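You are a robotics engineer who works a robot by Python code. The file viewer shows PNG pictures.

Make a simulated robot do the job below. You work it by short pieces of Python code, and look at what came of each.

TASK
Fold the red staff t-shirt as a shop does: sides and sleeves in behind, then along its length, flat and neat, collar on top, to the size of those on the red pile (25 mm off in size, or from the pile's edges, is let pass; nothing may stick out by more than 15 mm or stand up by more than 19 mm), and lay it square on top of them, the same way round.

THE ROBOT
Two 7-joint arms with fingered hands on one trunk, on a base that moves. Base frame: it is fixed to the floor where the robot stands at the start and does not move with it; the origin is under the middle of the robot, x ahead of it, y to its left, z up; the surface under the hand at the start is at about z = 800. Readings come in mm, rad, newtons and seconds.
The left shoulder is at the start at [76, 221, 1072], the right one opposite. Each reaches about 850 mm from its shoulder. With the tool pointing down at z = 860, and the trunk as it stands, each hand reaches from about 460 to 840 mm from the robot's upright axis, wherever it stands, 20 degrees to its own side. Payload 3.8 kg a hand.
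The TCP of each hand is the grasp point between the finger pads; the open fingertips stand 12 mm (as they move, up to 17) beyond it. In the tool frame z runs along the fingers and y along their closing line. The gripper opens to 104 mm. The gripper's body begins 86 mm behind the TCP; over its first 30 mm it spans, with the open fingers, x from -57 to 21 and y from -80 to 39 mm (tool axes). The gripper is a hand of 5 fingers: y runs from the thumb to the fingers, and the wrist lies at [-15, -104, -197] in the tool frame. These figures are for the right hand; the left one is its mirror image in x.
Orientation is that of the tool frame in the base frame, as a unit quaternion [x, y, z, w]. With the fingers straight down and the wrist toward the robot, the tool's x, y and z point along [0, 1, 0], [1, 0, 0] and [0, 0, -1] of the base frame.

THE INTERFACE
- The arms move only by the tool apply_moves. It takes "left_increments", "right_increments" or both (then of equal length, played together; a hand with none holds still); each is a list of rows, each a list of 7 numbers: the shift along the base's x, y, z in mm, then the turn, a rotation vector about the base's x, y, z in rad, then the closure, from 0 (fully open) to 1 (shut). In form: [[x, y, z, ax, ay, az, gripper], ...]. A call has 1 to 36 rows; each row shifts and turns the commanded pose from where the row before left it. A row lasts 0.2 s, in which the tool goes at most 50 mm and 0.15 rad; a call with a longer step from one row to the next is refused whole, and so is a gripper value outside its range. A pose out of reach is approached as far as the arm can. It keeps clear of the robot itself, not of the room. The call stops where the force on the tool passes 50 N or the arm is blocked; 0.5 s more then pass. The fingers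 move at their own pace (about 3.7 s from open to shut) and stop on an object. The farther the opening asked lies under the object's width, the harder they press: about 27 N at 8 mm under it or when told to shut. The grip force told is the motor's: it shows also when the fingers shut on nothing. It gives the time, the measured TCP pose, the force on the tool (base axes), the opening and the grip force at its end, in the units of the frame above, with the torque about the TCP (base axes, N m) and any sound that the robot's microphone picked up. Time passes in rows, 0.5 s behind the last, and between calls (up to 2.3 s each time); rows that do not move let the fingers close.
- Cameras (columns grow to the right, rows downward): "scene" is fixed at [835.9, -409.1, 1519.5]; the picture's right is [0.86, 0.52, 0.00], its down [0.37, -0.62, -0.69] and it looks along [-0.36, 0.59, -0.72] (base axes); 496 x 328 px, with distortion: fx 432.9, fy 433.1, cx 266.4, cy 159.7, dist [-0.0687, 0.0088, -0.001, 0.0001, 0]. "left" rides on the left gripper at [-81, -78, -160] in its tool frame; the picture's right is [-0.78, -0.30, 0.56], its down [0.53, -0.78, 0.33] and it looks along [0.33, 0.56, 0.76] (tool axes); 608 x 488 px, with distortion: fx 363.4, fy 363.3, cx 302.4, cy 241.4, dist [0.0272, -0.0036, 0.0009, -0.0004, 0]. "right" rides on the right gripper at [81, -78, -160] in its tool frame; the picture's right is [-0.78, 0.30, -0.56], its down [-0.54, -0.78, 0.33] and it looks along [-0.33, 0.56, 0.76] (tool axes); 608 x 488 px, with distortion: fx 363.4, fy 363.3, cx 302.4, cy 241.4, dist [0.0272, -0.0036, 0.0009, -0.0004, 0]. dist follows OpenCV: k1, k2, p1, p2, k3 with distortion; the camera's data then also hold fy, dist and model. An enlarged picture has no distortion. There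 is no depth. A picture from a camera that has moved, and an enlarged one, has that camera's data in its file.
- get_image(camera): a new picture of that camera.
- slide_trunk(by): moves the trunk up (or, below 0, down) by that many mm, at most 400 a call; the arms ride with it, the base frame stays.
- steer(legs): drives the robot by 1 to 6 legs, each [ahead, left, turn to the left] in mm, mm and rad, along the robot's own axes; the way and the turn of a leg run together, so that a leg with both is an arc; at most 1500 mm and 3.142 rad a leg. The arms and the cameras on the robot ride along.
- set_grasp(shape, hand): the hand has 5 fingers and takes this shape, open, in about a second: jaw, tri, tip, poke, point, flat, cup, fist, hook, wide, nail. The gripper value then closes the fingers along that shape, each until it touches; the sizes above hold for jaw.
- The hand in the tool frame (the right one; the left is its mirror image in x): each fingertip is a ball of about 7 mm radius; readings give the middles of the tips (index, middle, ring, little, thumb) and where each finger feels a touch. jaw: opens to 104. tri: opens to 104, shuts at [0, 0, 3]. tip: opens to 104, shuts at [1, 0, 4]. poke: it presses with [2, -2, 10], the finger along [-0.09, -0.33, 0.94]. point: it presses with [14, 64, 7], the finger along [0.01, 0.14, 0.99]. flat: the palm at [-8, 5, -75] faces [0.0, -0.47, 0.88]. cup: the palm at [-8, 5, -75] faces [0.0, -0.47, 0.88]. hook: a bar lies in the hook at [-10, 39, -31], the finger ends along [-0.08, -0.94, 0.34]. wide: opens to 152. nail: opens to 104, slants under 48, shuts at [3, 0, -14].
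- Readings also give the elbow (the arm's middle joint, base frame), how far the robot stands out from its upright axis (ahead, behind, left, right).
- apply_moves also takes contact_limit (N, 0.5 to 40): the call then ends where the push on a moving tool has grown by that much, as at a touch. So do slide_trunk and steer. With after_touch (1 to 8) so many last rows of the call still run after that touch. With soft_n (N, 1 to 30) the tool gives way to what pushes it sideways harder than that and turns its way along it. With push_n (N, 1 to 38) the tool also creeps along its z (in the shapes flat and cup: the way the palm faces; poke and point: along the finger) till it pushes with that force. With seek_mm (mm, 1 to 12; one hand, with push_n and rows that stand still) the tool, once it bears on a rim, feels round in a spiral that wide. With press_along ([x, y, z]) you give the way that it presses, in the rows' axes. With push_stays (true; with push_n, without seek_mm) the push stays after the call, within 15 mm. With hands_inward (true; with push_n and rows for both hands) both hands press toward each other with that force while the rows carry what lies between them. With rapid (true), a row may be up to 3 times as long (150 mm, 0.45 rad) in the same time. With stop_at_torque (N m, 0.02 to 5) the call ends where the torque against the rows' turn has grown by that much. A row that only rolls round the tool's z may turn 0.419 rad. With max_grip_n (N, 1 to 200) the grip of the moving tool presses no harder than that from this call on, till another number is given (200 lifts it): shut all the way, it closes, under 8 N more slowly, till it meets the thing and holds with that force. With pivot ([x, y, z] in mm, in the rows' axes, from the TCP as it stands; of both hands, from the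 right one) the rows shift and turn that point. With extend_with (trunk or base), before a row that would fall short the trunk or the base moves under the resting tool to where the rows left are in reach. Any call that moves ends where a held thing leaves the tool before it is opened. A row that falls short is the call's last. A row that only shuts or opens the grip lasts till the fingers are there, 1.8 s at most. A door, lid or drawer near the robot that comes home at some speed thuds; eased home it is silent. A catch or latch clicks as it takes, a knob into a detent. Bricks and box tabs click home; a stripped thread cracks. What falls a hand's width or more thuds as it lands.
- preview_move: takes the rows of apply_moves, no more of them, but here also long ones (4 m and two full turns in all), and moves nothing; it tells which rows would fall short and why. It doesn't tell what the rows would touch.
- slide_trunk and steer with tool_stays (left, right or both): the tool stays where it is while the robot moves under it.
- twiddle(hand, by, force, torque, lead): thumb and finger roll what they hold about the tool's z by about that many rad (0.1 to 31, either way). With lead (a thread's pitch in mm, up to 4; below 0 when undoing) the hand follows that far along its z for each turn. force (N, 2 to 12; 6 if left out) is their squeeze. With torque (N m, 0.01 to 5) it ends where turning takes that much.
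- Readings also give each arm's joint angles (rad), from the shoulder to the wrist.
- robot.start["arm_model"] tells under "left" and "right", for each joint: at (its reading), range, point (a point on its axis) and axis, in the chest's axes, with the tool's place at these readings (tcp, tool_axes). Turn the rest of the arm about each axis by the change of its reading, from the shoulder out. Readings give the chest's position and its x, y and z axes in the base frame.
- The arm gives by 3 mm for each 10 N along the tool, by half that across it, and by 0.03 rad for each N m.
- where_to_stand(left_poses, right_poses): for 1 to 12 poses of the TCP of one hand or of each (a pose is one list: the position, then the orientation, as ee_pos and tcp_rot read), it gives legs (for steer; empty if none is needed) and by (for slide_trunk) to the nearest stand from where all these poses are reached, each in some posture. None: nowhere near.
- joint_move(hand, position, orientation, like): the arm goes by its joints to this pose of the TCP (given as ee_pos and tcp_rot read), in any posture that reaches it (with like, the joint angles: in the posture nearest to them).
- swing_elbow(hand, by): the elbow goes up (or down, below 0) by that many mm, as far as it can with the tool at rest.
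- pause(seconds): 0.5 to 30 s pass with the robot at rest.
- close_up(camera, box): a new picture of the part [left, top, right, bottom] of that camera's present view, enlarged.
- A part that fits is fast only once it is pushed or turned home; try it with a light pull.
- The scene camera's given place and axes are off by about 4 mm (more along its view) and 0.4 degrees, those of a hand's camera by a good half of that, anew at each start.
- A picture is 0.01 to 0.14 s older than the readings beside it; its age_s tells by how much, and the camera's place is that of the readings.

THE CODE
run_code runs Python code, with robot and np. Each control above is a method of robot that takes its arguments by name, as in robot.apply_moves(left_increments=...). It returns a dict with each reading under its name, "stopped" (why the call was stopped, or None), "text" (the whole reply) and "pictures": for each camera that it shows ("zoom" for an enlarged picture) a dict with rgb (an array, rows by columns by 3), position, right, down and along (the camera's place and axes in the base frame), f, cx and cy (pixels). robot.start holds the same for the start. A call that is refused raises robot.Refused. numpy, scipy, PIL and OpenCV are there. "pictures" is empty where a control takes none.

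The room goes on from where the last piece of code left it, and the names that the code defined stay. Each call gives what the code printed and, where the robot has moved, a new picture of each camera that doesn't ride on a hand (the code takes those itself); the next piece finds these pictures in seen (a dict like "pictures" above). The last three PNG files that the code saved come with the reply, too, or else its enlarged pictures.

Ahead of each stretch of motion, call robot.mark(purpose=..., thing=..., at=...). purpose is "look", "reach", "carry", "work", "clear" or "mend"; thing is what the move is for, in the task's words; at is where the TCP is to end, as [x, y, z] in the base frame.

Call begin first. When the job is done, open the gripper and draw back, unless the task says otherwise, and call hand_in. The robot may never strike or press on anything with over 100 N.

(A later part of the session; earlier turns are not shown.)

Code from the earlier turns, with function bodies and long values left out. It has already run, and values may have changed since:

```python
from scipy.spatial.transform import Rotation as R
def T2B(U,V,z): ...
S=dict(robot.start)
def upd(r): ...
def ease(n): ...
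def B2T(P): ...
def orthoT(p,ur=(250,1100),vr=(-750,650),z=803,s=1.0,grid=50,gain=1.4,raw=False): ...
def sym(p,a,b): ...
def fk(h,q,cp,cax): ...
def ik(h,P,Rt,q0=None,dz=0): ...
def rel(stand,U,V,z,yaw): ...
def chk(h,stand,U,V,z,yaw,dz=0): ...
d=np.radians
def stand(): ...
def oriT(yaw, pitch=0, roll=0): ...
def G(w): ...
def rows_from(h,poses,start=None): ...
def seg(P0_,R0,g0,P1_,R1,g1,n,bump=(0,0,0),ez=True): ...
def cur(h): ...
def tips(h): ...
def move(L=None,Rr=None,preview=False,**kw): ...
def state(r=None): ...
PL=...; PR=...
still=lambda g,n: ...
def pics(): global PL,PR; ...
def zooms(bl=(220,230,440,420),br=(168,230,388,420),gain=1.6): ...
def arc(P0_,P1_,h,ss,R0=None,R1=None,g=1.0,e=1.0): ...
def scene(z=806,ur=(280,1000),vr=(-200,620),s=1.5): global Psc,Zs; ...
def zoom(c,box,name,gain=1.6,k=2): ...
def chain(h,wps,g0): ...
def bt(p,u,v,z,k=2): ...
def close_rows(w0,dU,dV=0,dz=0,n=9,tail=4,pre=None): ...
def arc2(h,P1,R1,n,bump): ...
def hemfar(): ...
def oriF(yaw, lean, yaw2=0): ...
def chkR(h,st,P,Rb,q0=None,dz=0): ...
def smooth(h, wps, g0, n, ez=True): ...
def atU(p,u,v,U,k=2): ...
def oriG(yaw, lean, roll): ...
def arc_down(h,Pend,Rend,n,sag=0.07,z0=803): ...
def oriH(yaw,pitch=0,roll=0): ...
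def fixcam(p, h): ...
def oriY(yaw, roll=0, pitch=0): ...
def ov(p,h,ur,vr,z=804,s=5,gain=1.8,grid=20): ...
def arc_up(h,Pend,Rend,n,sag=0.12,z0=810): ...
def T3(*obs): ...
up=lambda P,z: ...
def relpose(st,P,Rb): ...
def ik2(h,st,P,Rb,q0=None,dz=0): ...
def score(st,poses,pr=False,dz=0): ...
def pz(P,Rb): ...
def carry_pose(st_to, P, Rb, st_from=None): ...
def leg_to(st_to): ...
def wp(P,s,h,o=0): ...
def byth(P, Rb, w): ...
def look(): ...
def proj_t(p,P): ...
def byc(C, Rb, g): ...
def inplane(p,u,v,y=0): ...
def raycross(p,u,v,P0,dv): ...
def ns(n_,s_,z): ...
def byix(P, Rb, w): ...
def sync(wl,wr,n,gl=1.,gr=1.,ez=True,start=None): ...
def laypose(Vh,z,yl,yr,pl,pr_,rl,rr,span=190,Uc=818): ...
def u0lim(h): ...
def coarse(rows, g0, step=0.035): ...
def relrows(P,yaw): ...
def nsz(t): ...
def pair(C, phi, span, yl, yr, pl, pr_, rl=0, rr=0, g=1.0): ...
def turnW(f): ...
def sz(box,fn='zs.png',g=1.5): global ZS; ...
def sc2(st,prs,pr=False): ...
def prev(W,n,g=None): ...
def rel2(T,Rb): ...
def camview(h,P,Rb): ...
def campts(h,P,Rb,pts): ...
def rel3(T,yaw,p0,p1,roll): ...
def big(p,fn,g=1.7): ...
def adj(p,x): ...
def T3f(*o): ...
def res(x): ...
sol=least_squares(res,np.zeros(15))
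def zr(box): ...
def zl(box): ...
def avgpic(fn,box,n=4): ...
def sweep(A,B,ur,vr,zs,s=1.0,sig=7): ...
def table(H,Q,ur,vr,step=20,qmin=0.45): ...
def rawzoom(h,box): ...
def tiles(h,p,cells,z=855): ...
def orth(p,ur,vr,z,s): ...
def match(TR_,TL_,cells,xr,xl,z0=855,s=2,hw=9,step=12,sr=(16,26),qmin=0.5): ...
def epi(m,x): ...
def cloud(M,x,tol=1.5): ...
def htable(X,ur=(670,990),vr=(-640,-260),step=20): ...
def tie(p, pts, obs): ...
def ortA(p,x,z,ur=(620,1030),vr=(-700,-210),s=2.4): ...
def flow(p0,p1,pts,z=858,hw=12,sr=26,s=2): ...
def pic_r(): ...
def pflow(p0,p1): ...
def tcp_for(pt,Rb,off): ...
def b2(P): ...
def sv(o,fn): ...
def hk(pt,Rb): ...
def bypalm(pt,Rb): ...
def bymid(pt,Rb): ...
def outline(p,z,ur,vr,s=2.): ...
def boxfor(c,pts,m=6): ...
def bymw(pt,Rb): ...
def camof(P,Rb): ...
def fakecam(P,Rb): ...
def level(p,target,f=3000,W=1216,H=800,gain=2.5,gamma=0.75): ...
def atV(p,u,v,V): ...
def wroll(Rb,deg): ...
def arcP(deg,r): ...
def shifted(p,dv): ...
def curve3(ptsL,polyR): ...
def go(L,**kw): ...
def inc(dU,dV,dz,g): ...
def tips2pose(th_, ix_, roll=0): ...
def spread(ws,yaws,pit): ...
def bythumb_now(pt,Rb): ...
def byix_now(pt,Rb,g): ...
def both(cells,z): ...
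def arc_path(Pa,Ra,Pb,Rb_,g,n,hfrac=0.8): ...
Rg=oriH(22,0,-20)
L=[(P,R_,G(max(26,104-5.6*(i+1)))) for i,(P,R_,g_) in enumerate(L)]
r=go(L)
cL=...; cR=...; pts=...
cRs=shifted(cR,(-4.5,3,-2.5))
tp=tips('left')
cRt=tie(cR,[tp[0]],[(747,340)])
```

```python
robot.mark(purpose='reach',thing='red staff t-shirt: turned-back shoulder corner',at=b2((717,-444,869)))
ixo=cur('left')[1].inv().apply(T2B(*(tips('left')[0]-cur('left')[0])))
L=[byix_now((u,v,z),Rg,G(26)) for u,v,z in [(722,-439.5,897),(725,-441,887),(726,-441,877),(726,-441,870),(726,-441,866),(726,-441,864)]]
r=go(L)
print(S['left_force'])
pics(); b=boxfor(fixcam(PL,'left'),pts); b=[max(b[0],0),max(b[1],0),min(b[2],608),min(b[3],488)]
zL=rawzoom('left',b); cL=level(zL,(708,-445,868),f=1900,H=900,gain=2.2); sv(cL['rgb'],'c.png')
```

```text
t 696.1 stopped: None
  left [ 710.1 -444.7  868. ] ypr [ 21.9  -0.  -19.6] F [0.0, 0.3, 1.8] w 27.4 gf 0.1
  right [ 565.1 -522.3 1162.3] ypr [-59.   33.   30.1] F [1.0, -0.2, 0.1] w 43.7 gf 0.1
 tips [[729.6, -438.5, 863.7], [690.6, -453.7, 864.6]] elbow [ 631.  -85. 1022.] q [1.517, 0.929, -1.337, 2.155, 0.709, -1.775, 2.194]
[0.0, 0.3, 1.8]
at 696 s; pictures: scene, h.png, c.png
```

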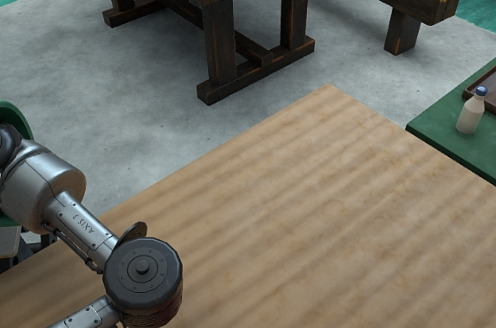

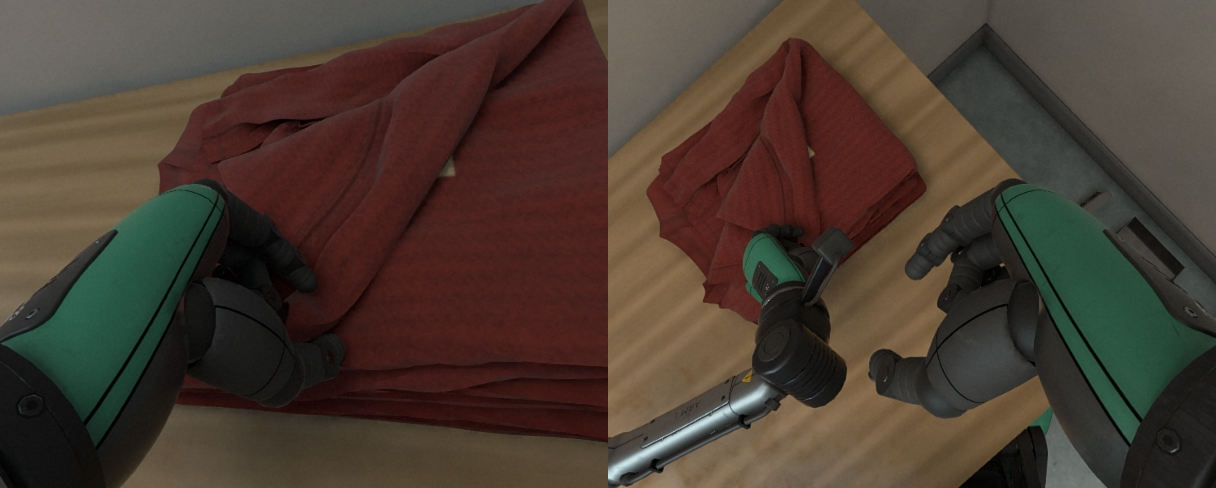

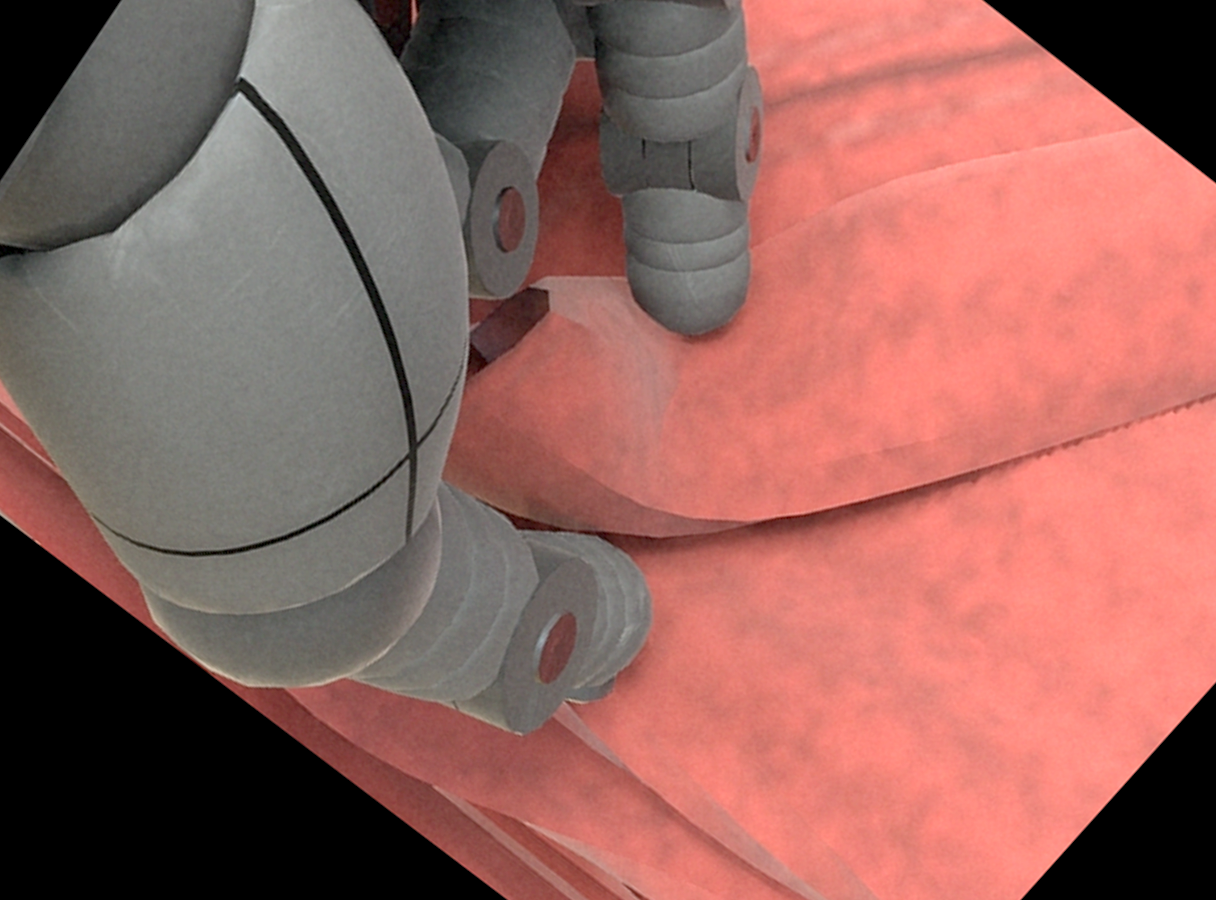

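```python
Rc=oriH(22,-3,-20)
L=[byix((728.5,-439,863.8),oriH(22,-2,-20),21),byix((728,-439.3,863.8),Rc,15),byix((727.5,-439.6,863.8),oriH(22,-4,-20),9),byix((726.5,-440,864),oriH(22,-4,-20),3)]
Pl=L[-1][0]; L+=[(Pl,L[-1][1],1.0)]*3
r=go(L,max_grip_n=12)
pics(); zL=rawzoom('left',b); cL=level(zL,(716,-443,868),f=1900,H=900,gain=2.2); sv(cL['rgb'],'c.png')
```

```text
t 698.2 stopped: None
  left [ 718.5 -443.1  867.4] ypr [ 22.3   4.1 -20.5] F [-0.9, 0.5, 1.6] w 11.3 gf 11.4
  right [ 565.  -522.4 1162.3] ypr [-59.   33.   30.1] F [1.2, -0.1, 0.3] w 43.7 gf 0.0
 tips [[728.3, -442.4, 865.0], [712.6, -447.2, 867.5]] elbow [ 629.  -74. 1022.] q [1.501, 0.963, -1.295, 2.128, 0.773, -1.712, 2.176]
at 698 s; pictures: scene, h.png, c.png
```

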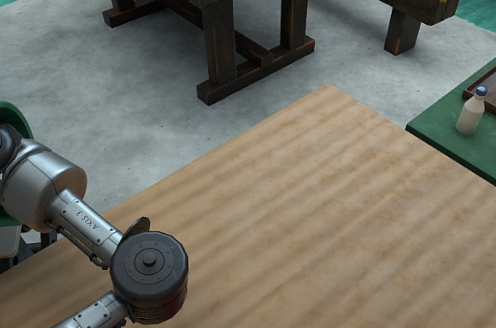

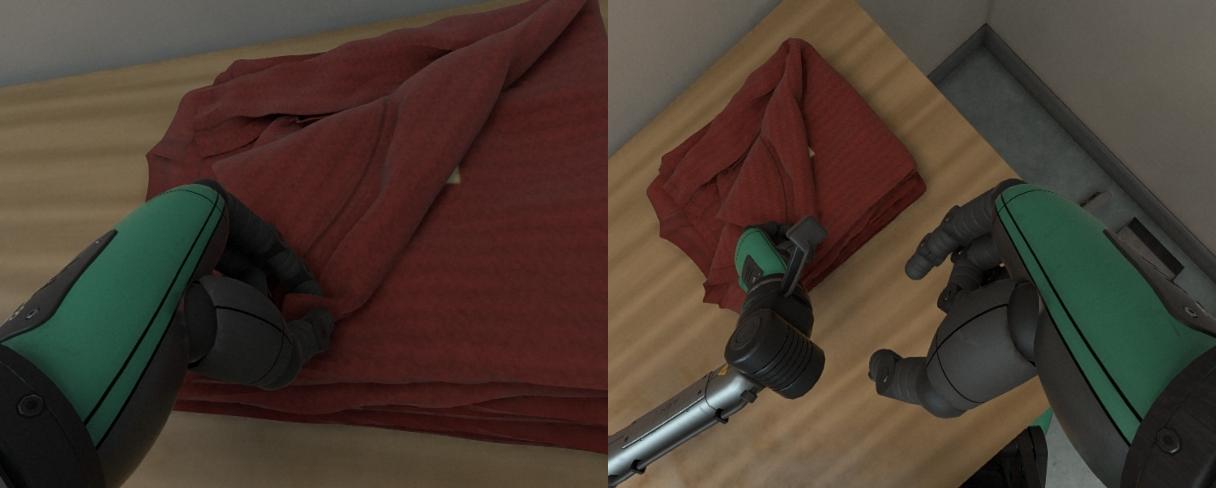

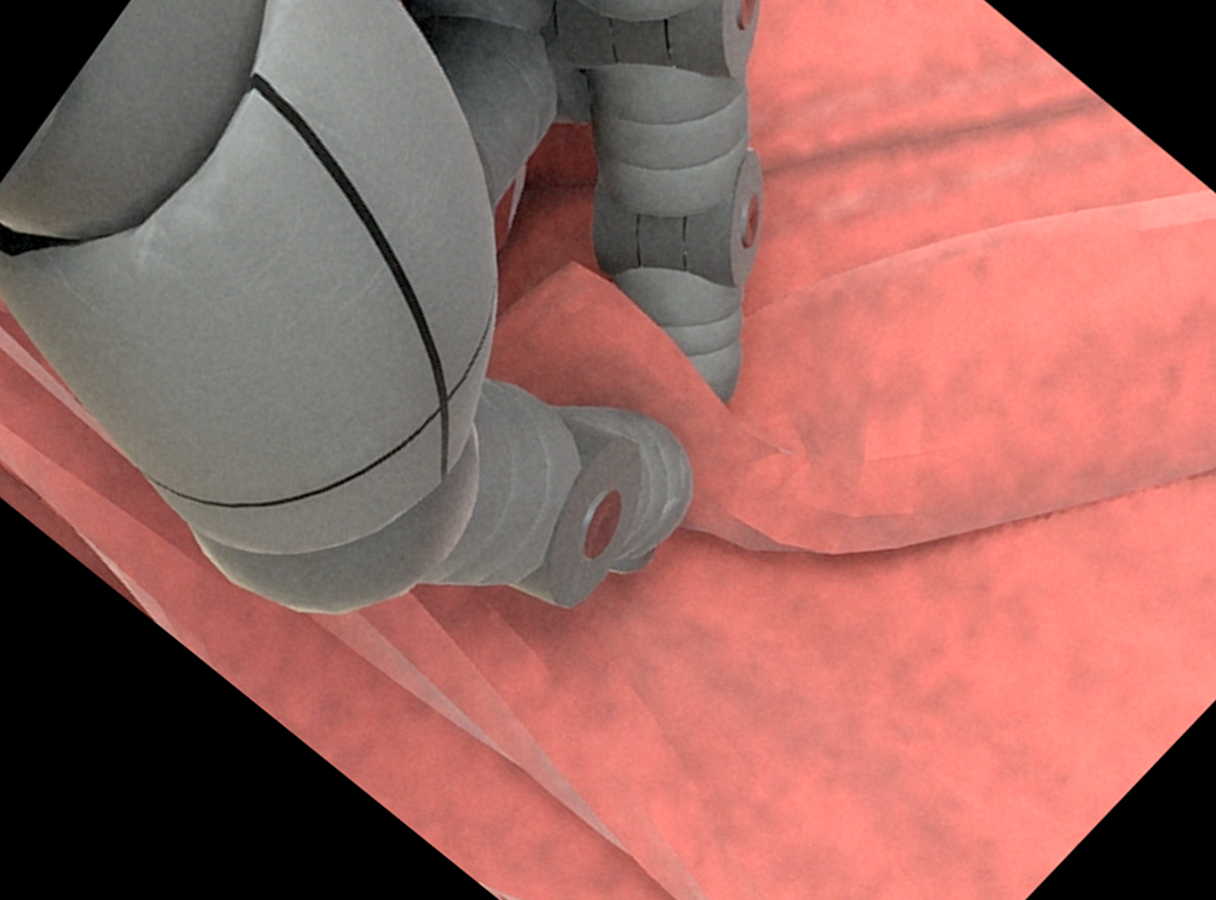

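```python
robot.mark(purpose='work',thing='red staff t-shirt: turn the far shoulder back into place',at=b2((938,-326,876)))
from scipy.spatial.transform import Slerp
Pa,Ra=cur('left'); Pb=np.array([938,-326,878.]); Re=oriH(8,-24,-22); sl=Slerp([0,1],R.concatenate([Ra,Re]))
def flipP(deg,h=104):
    a=d(deg); f=(1-np.cos(a))/2; P=Pa+(Pb-Pa)*f; P[2]+=h*np.sin(a); return (P,sl(float(min(1,deg/160))),1.0)
L=[flipP(140*s) for s in ease(17)[1:]]
r=go(L)
pics(); big(PL,'a.png',2.0)
p=pic_r(); sv(ortA(p,sol.x[:6],856,ur=(640,1040),vr=(-690,-230),s=2.4),'b.png')
```

```text
t 702.0 stopped: None
  left [ 912.9 -340.1  943.5] ypr [  9.9  21.6 -21.3] F [-0.8, 0.8, 0.7] w 11.0 gf 12.3
  right [ 565.4 -522.5 1162.1] ypr [-59.   33.   30.1] F [1.0, -0.4, 0.3] w 43.7 gf 0.1
 tips [[920.8, -341.1, 939.2], [906.1, -342.1, 945.8]] elbow [ 627.  -55. 1053.] q [1.628, 1.035, -1.063, 1.283, 1.302, -1.47, 1.152]
at 703 s; pictures: scene, h.png, a.png, b.png
```

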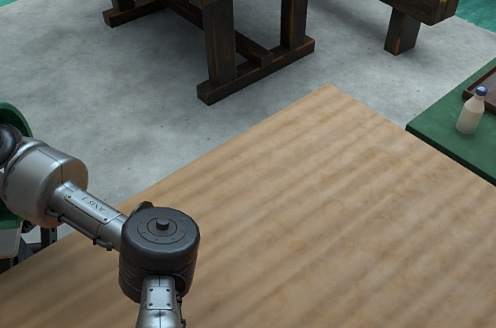

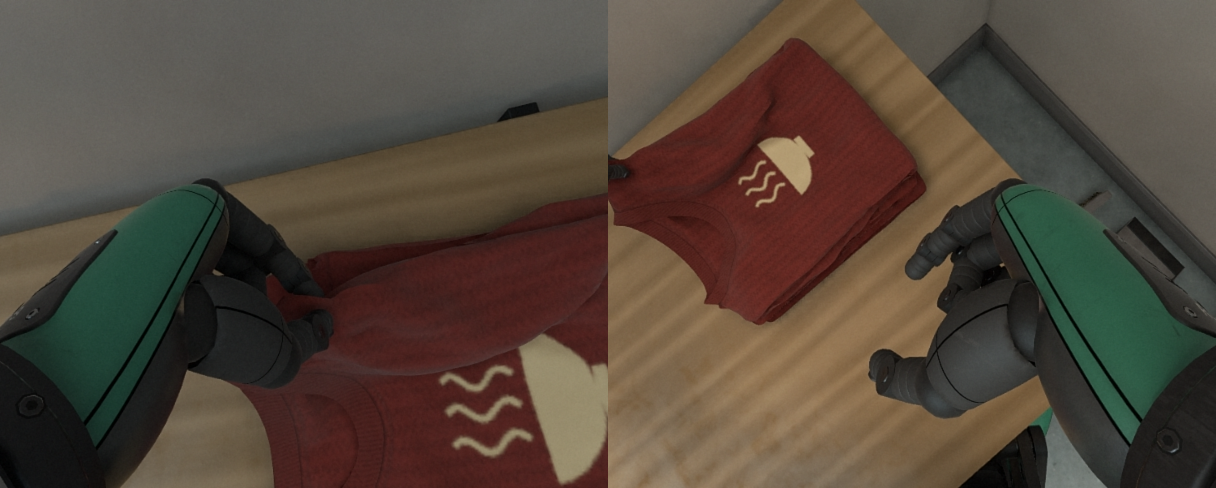

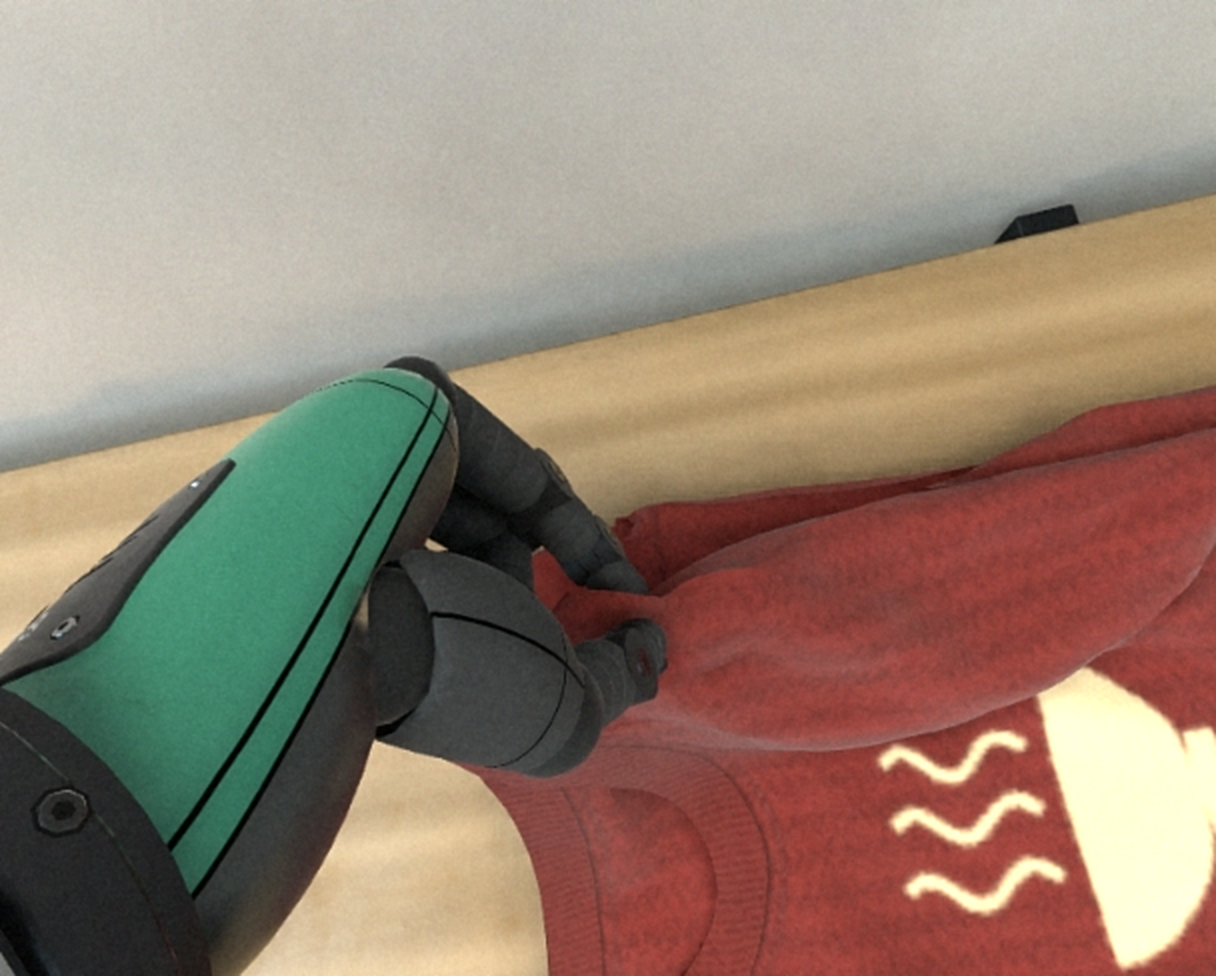

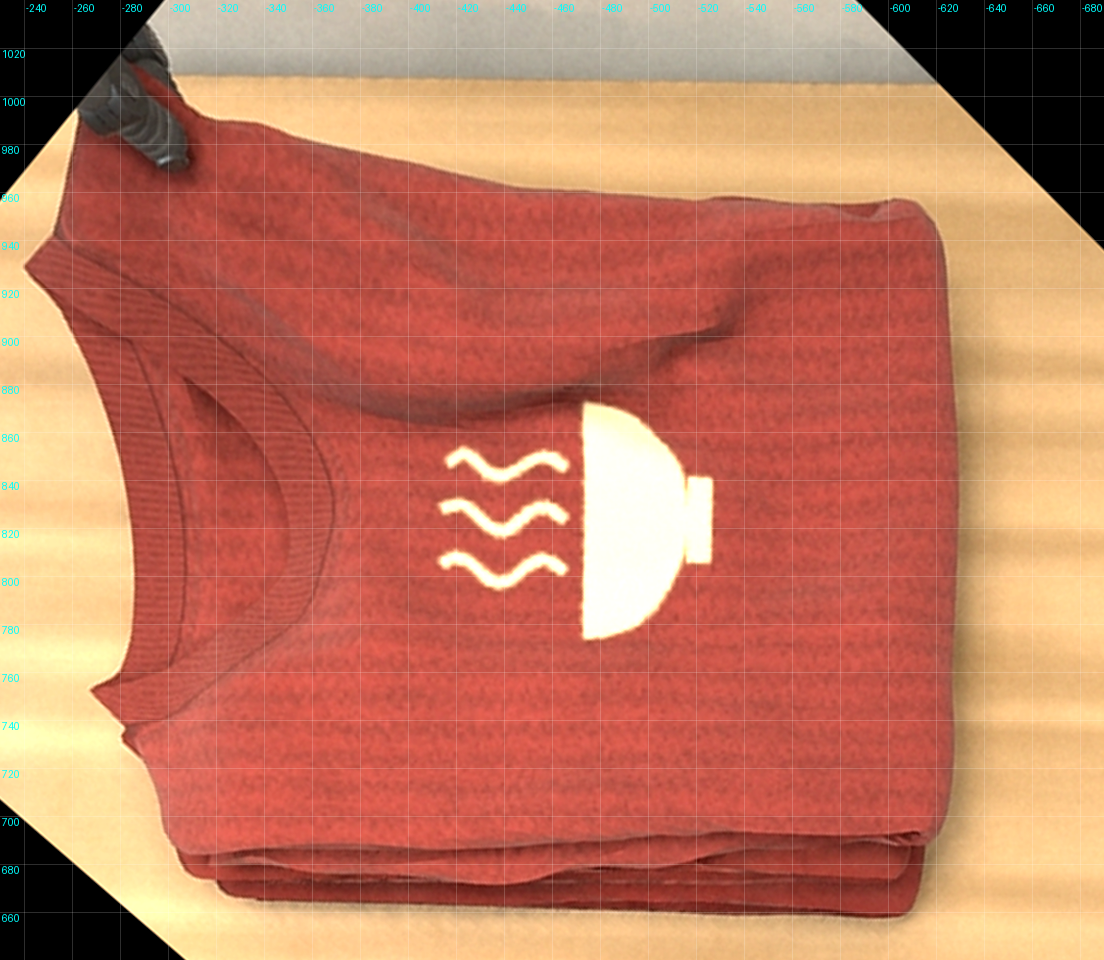

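```python
L=smooth('left',[((930,-331,920),Re,1.0),((941,-325,892),Re,1.0)],1.0,8)
r=go(L)
pics(); big(PL,'a.png',2.0)
p=pic_r(); sv(ortA(p,sol.x[:6],856,ur=(640,1040),vr=(-690,-230),s=2.4),'b.png')
```

```text
t 707.9 stopped: None
  left [ 940.7 -325.5  892.2] ypr [  7.8  24.  -22.1] F [-1.0, 0.5, 0.4] w 11.0 gf 12.4
  right [ 565.2 -522.4 1162.2] ypr [-59.   33.   30.1] F [1.2, -0.2, 0.2] w 43.7 gf 0.1
 tips [[948.4, -326.9, 887.6], [933.9, -327.2, 894.8]] elbow [ 630.  -68. 1042.] q [1.581, 0.99, -1.1, 1.086, 1.363, -1.36, 0.986]
at 709 s; pictures: scene, h.png, a.png, b.png
```

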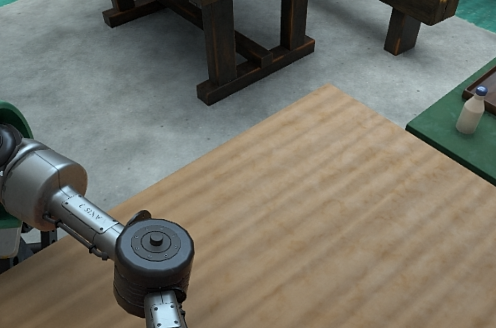

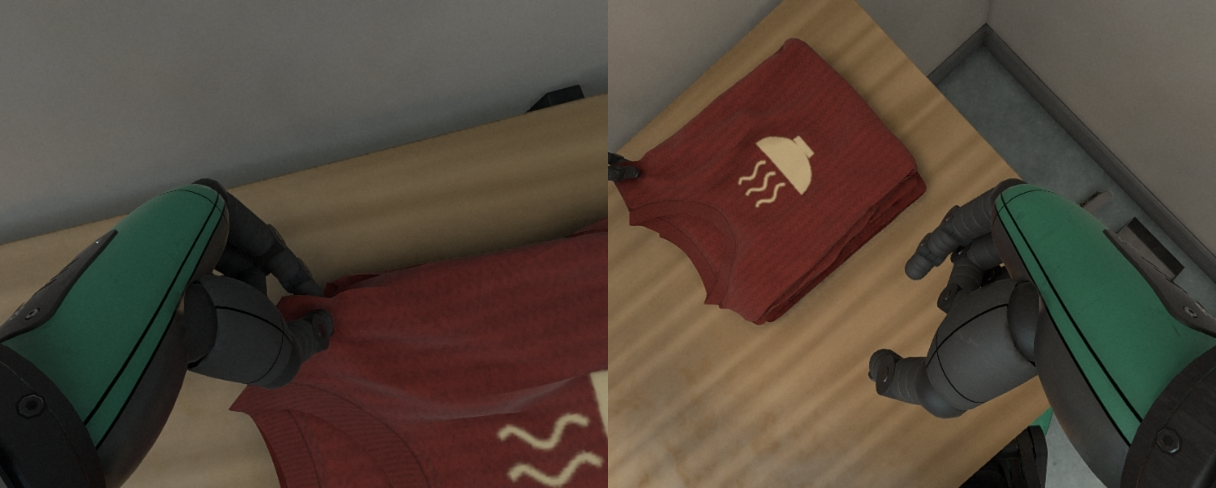

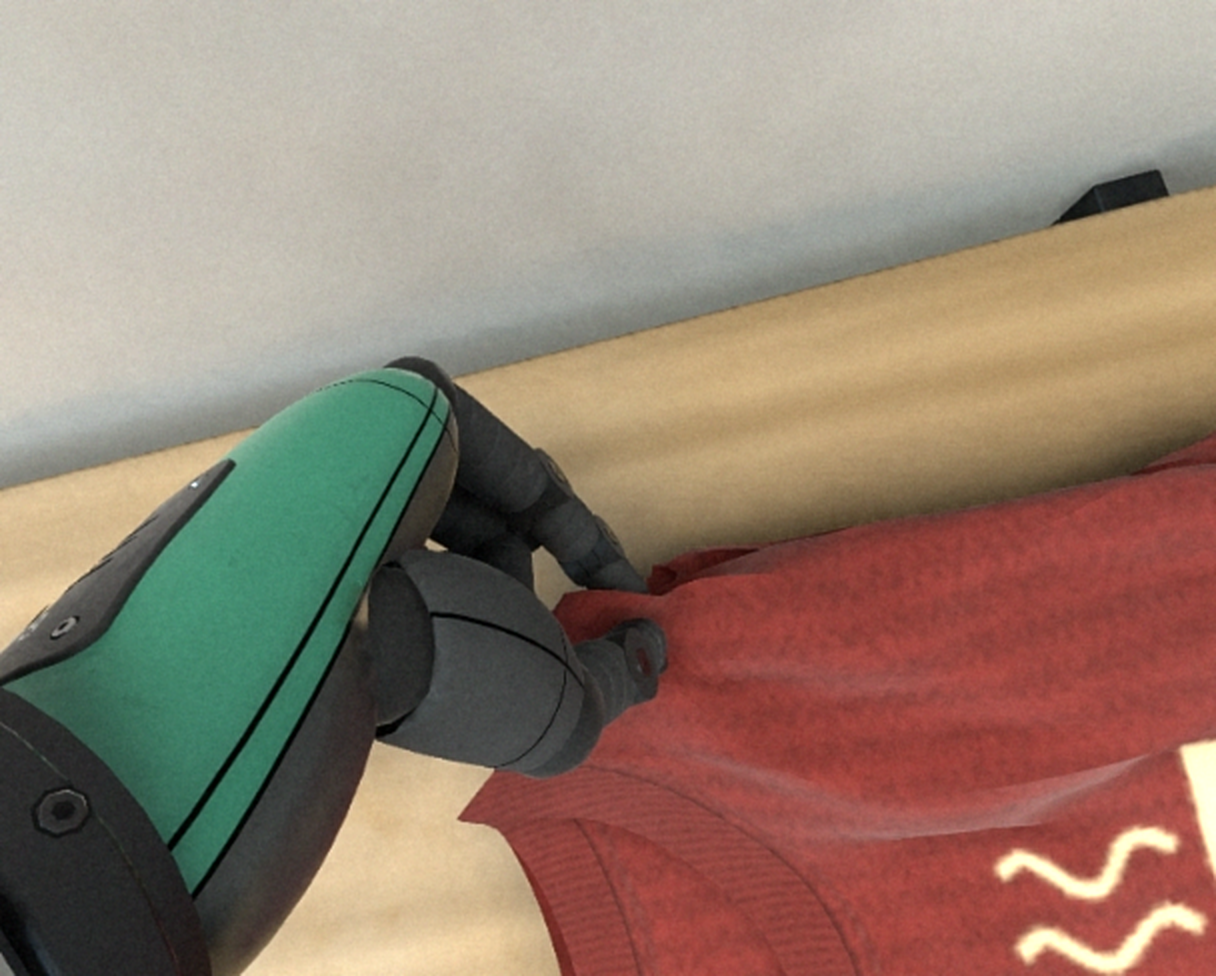

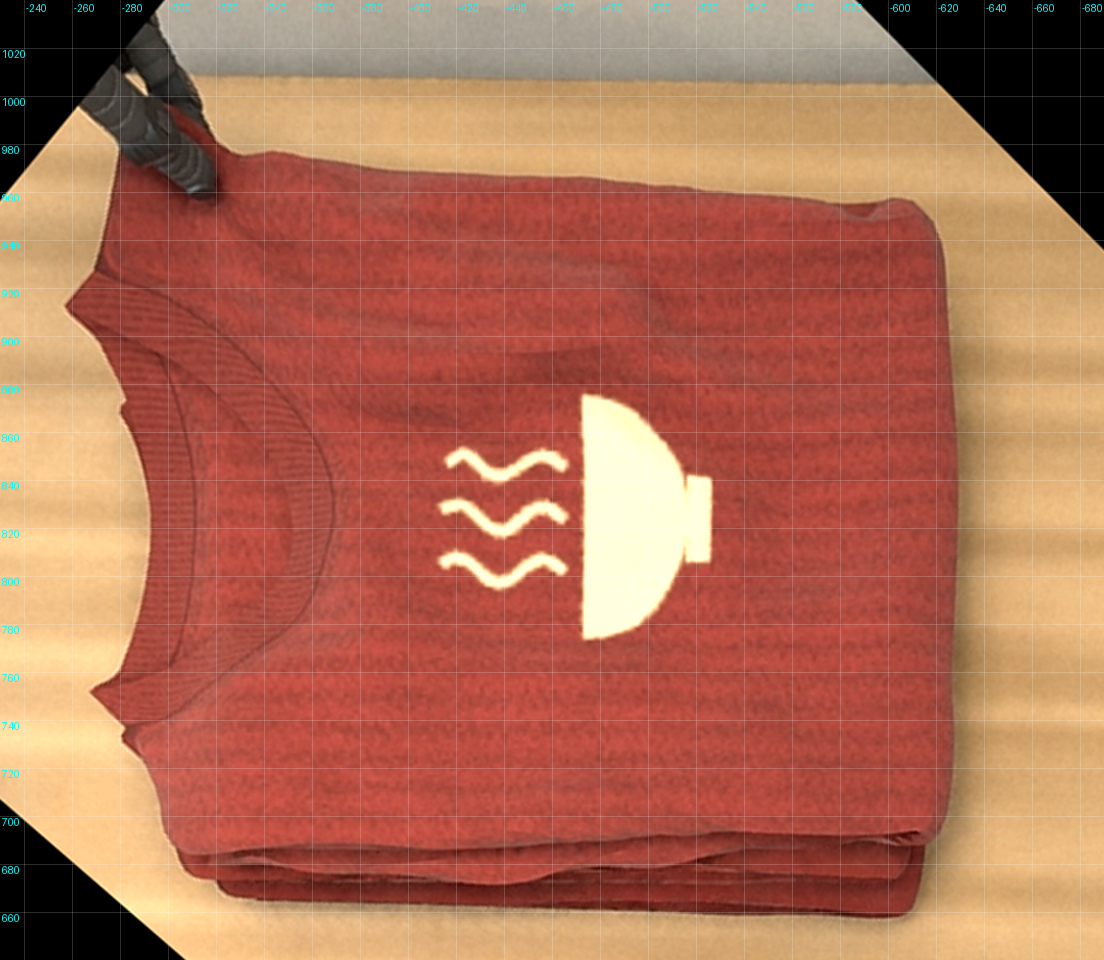

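```python
robot.mark(purpose='work',thing='red staff t-shirt: lay the far shoulder corner down',at=b2((948,-324,872)))
L=smooth('left',[((945,-324,882),Re,1.0),((948,-324,872),oriH(8,-22,-22),1.0)],1.0,5)
r=go(L)
pics(); big(PL,'a.png',2.0)
p=pic_r(); sv(ortA(p,sol.x[:6],868,ur=(640,1040),vr=(-690,-230),s=2.4),'b.png')
sv(orthoT(fixcam(PL,'left'),ur=(800,1000),vr=(-520,-270),z=872,s=4.4,grid=10,gain=2.2),'c.png')
```

```text
t 710.1 stopped: None
  left [ 947.8 -323.9  872.1] ypr [  7.8  22.2 -22.1] F [-1.3, 0.9, 0.7] w 11.0 gf 11.9
  right [ 565.1 -522.4 1162.3] ypr [-59.   33.   30.1] F [1.2, 0.0, 0.0] w 43.7 gf 0.0
 tips [[955.7, -325.2, 867.7], [941.0, -325.6, 874.5]] elbow [ 629.  -67. 1035.] q [1.541, 0.991, -1.101, 1.084, 1.344, -1.295, 0.977]
at 710 s; pictures: scene, a.png, b.png, c.png
```

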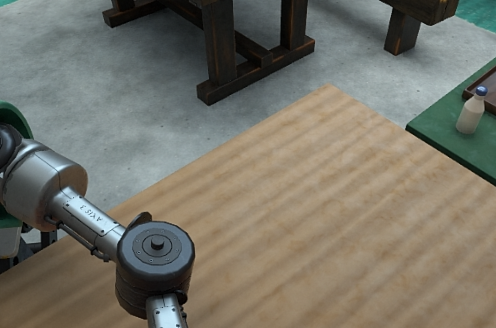

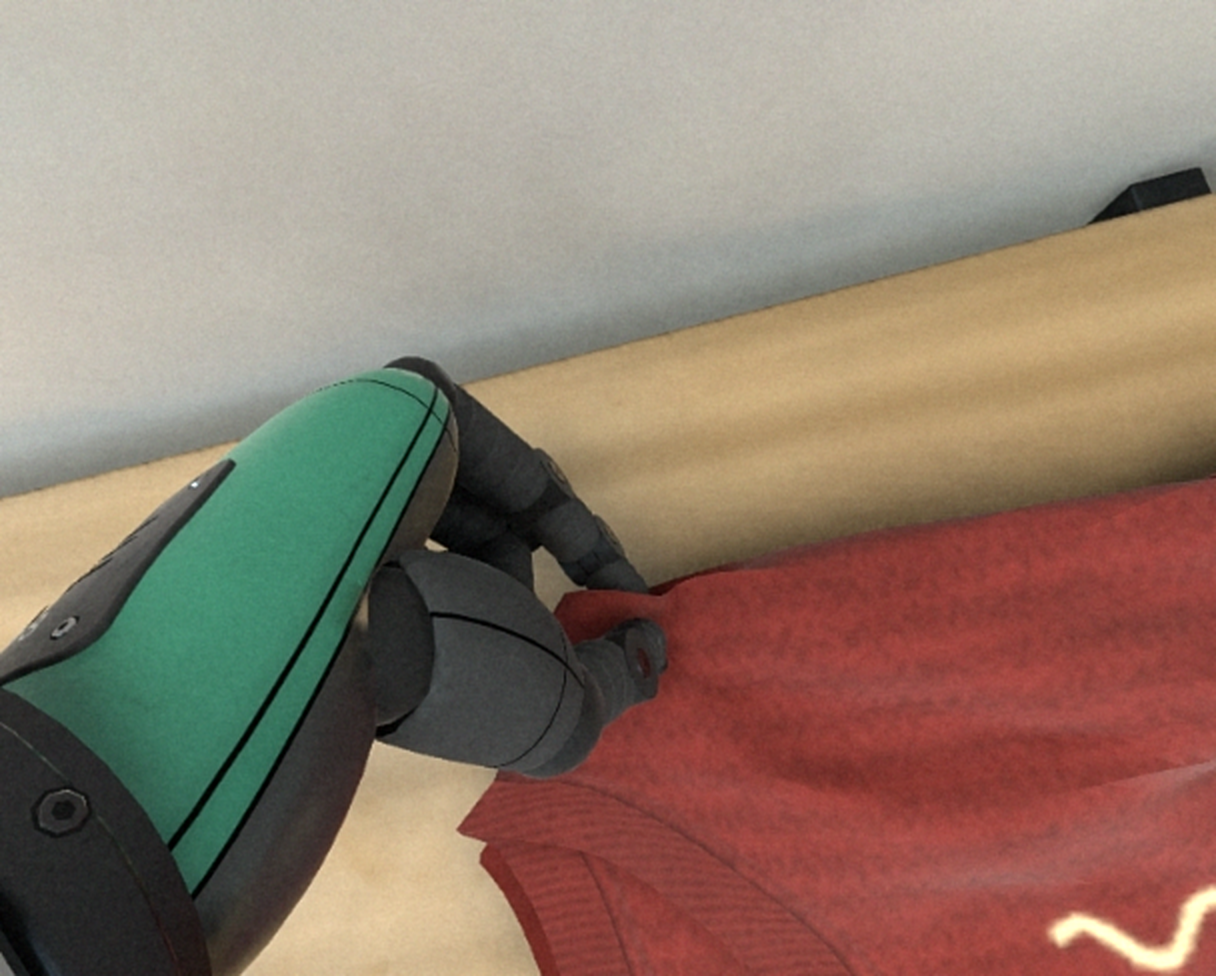

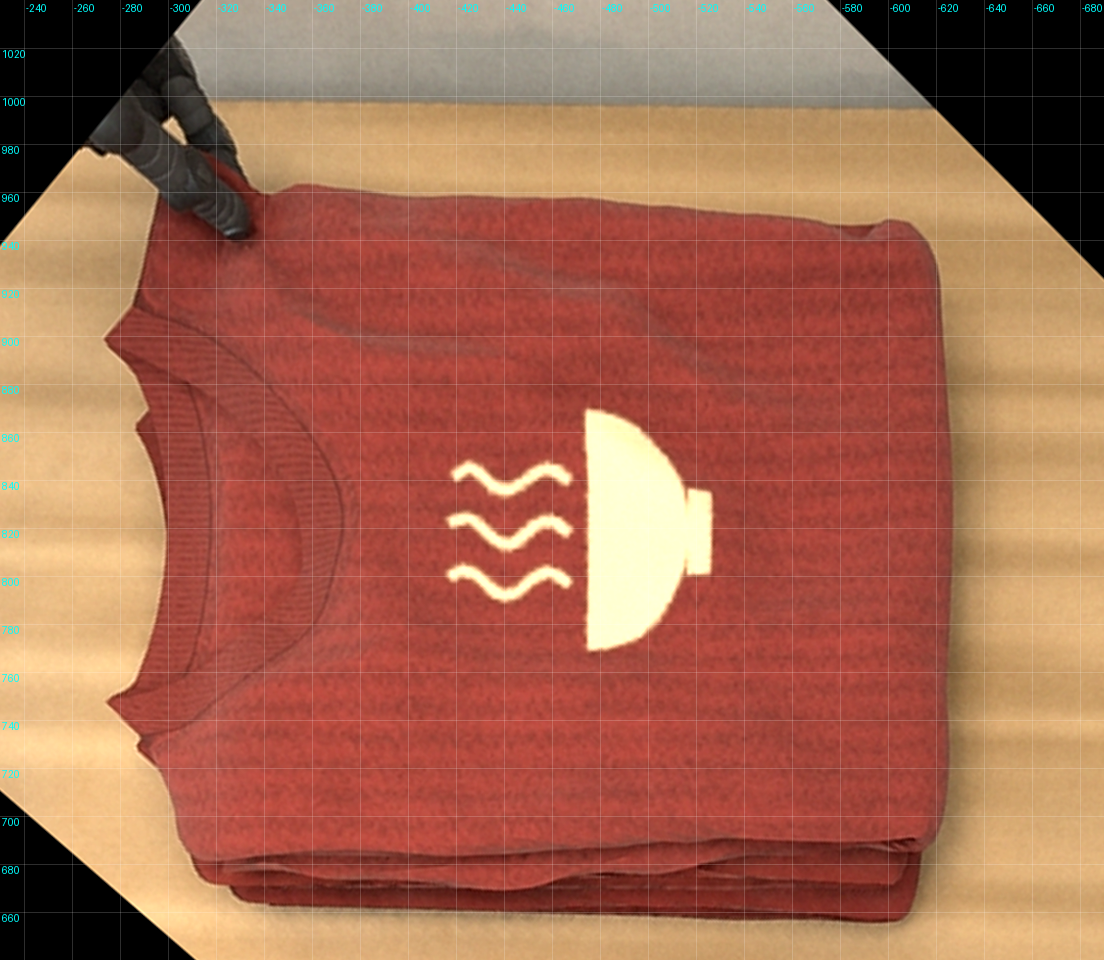

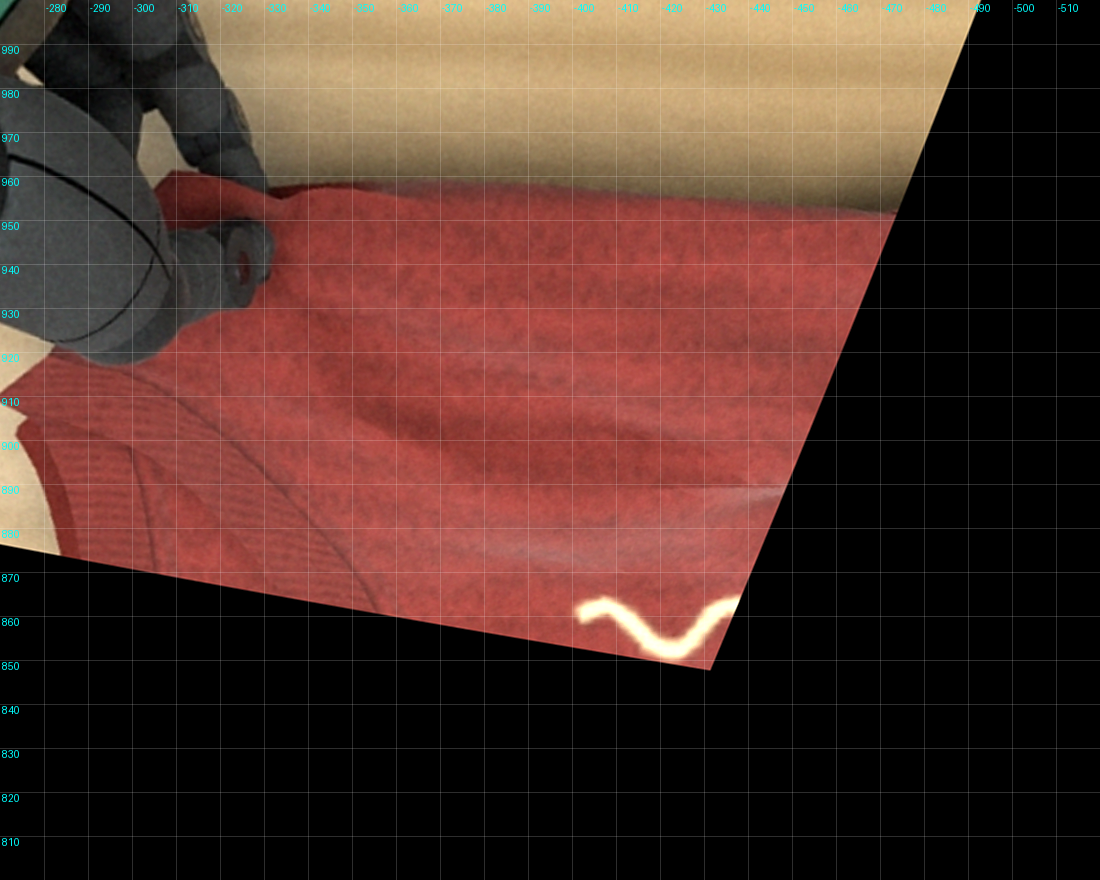

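```python
robot.mark(purpose='clear',thing='red staff t-shirt',at=b2((880,-300,990)))
tp=tips('left')[4]
L=[byth(tp+[0.5,0,0.5],oriH(8,-20,-22),12),byth(tp+[1.5,0,1],oriH(8,-17,-22),18),byth(tp+[2,0,2],oriH(8,-14,-22),24),byth(tp+[2,0,4],oriH(8,-11,-22),30),byth(tp+[2,0,8],oriH(8,-9,-22),30)]
r=go(L,max_grip_n=200)
pics(); big(PL,'a.png',2.0)
p=pic_r(); sv(ortA(p,sol.x[:6],868,ur=(640,1040),vr=(-690,-230),s=2.4),'b.png')
```

```text
t 711.6 stopped: None
  left [ 965.2 -321.5  880.8] ypr [  8.    8.9 -21.8] F [-0.8, 0.8, 0.3] w 30.2 gf 0.1
  right [ 565.1 -522.4 1162.3] ypr [-59.   33.   30.1] F [1.2, -0.1, 0.0] w 43.7 gf 0.0
 tips [[986.2, -320.0, 873.0], [942.5, -325.7, 881.8]] elbow [ 620.  -44. 1035.] q [1.508, 1.075, -1.121, 1.267, 1.171, -1.141, 1.082]
at 712 s; pictures: scene, h.png, a.png, b.png
```

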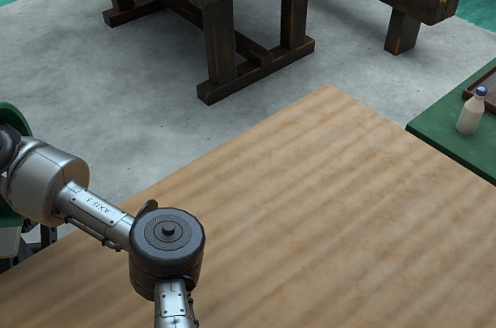

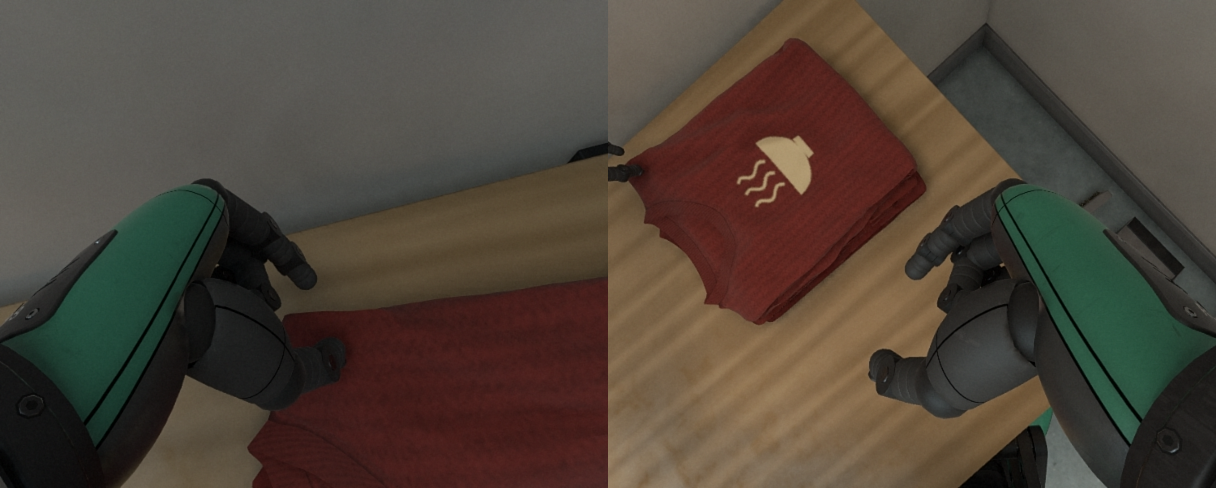

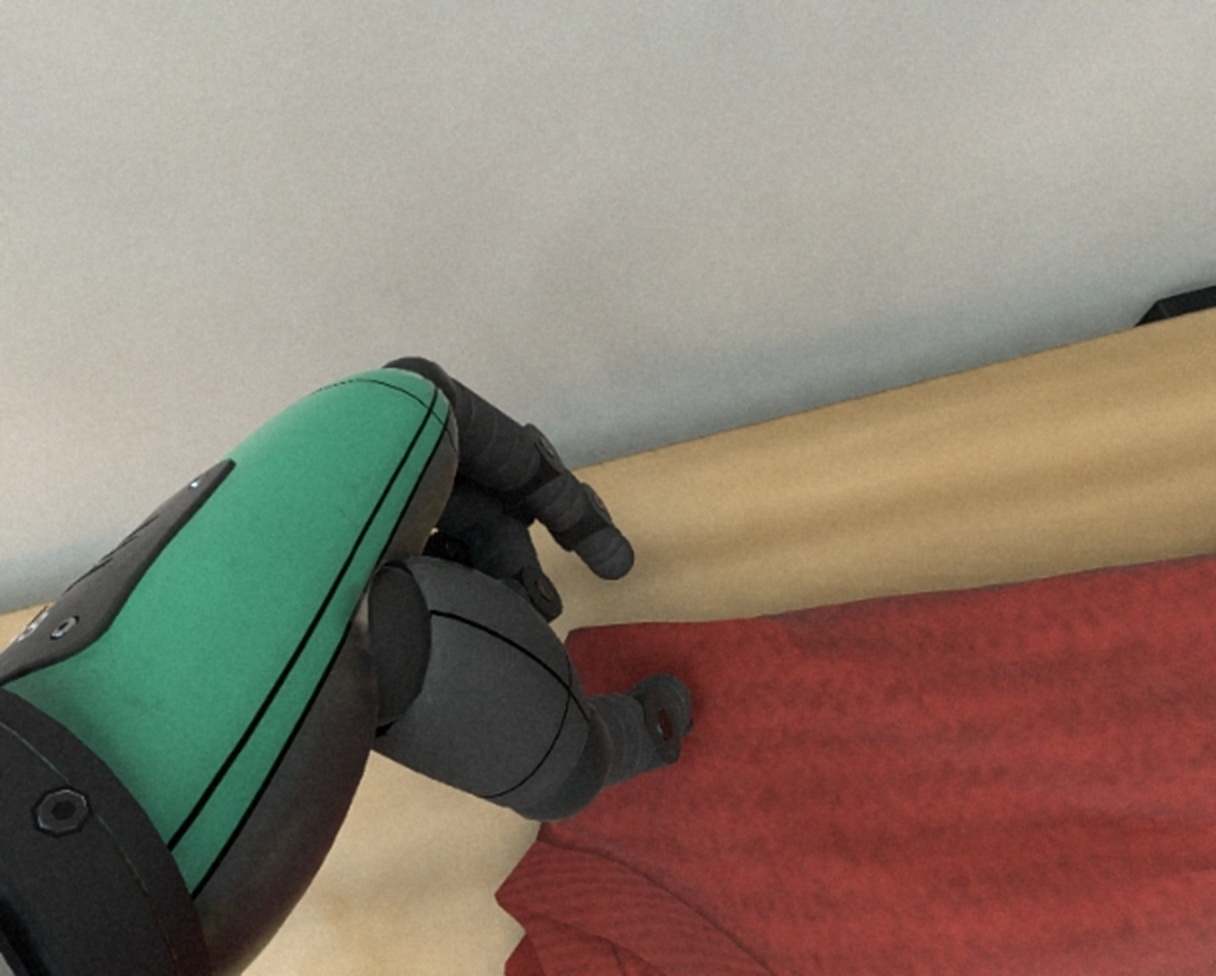

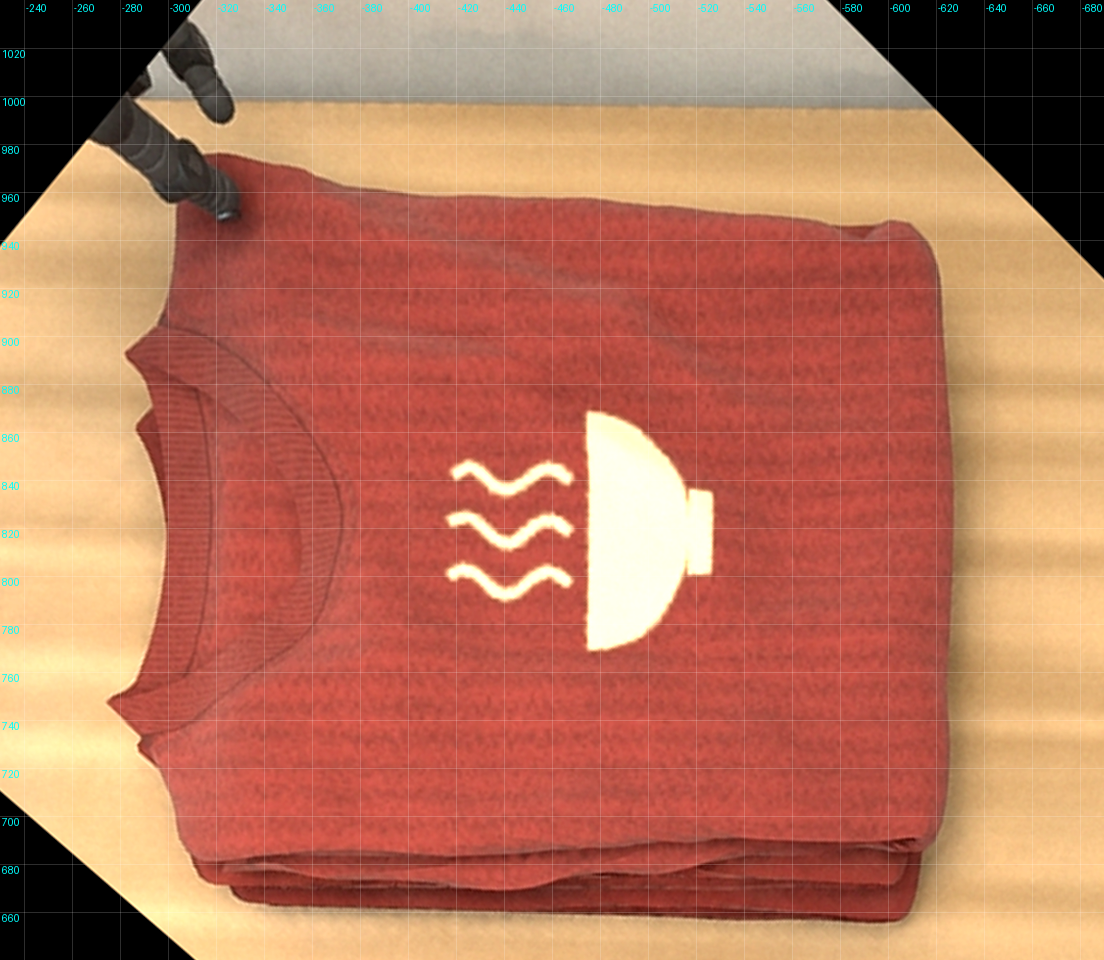

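```python
robot.mark(purpose='clear',thing='red staff t-shirt',at=b2((935,-330,965)))
g=G(30)
L=smooth('left',[((962,-321,915),oriH(5,-10,-22),g),((935,-330,965),oriH(-15,-22,-20),g)],g,9)
r=go(L)
pics(); big(PL,'a.png',2.0)
pl=fixcam(PL,'left'); print('cam',B2T(pl['position']))
sv(orthoT(pl,ur=(820,1020),vr=(-660,-260),z=868,s=3,grid=10,gain=2.2),'c.png')
p=pic_r(); sv(ortA(p,sol.x[:6],868,ur=(640,1040),vr=(-690,-230),s=2.4),'b.png')
```

```text
t 713.9 stopped: None
  left [ 935.2 -329.9  965.5] ypr [-14.9  22.1 -20.2] F [-0.9, 0.7, 0.5] w 30.4 gf 0.0
  right [ 565.2 -522.4 1162.2] ypr [-59.   33.   30.1] F [1.1, -0.2, 0.0] w 43.7 gf 0.0
 tips [[952.9, -336.0, 953.0], [913.4, -325.2, 971.7]] elbow [ 642. -111. 1077.] q [1.77, 0.841, -1.068, 0.817, 1.41, -1.543, 0.468]
cam [ 924.34816229 -348.95003206 1159.3       ]
at 714 s; pictures: scene, a.png, c.png, b.png
```

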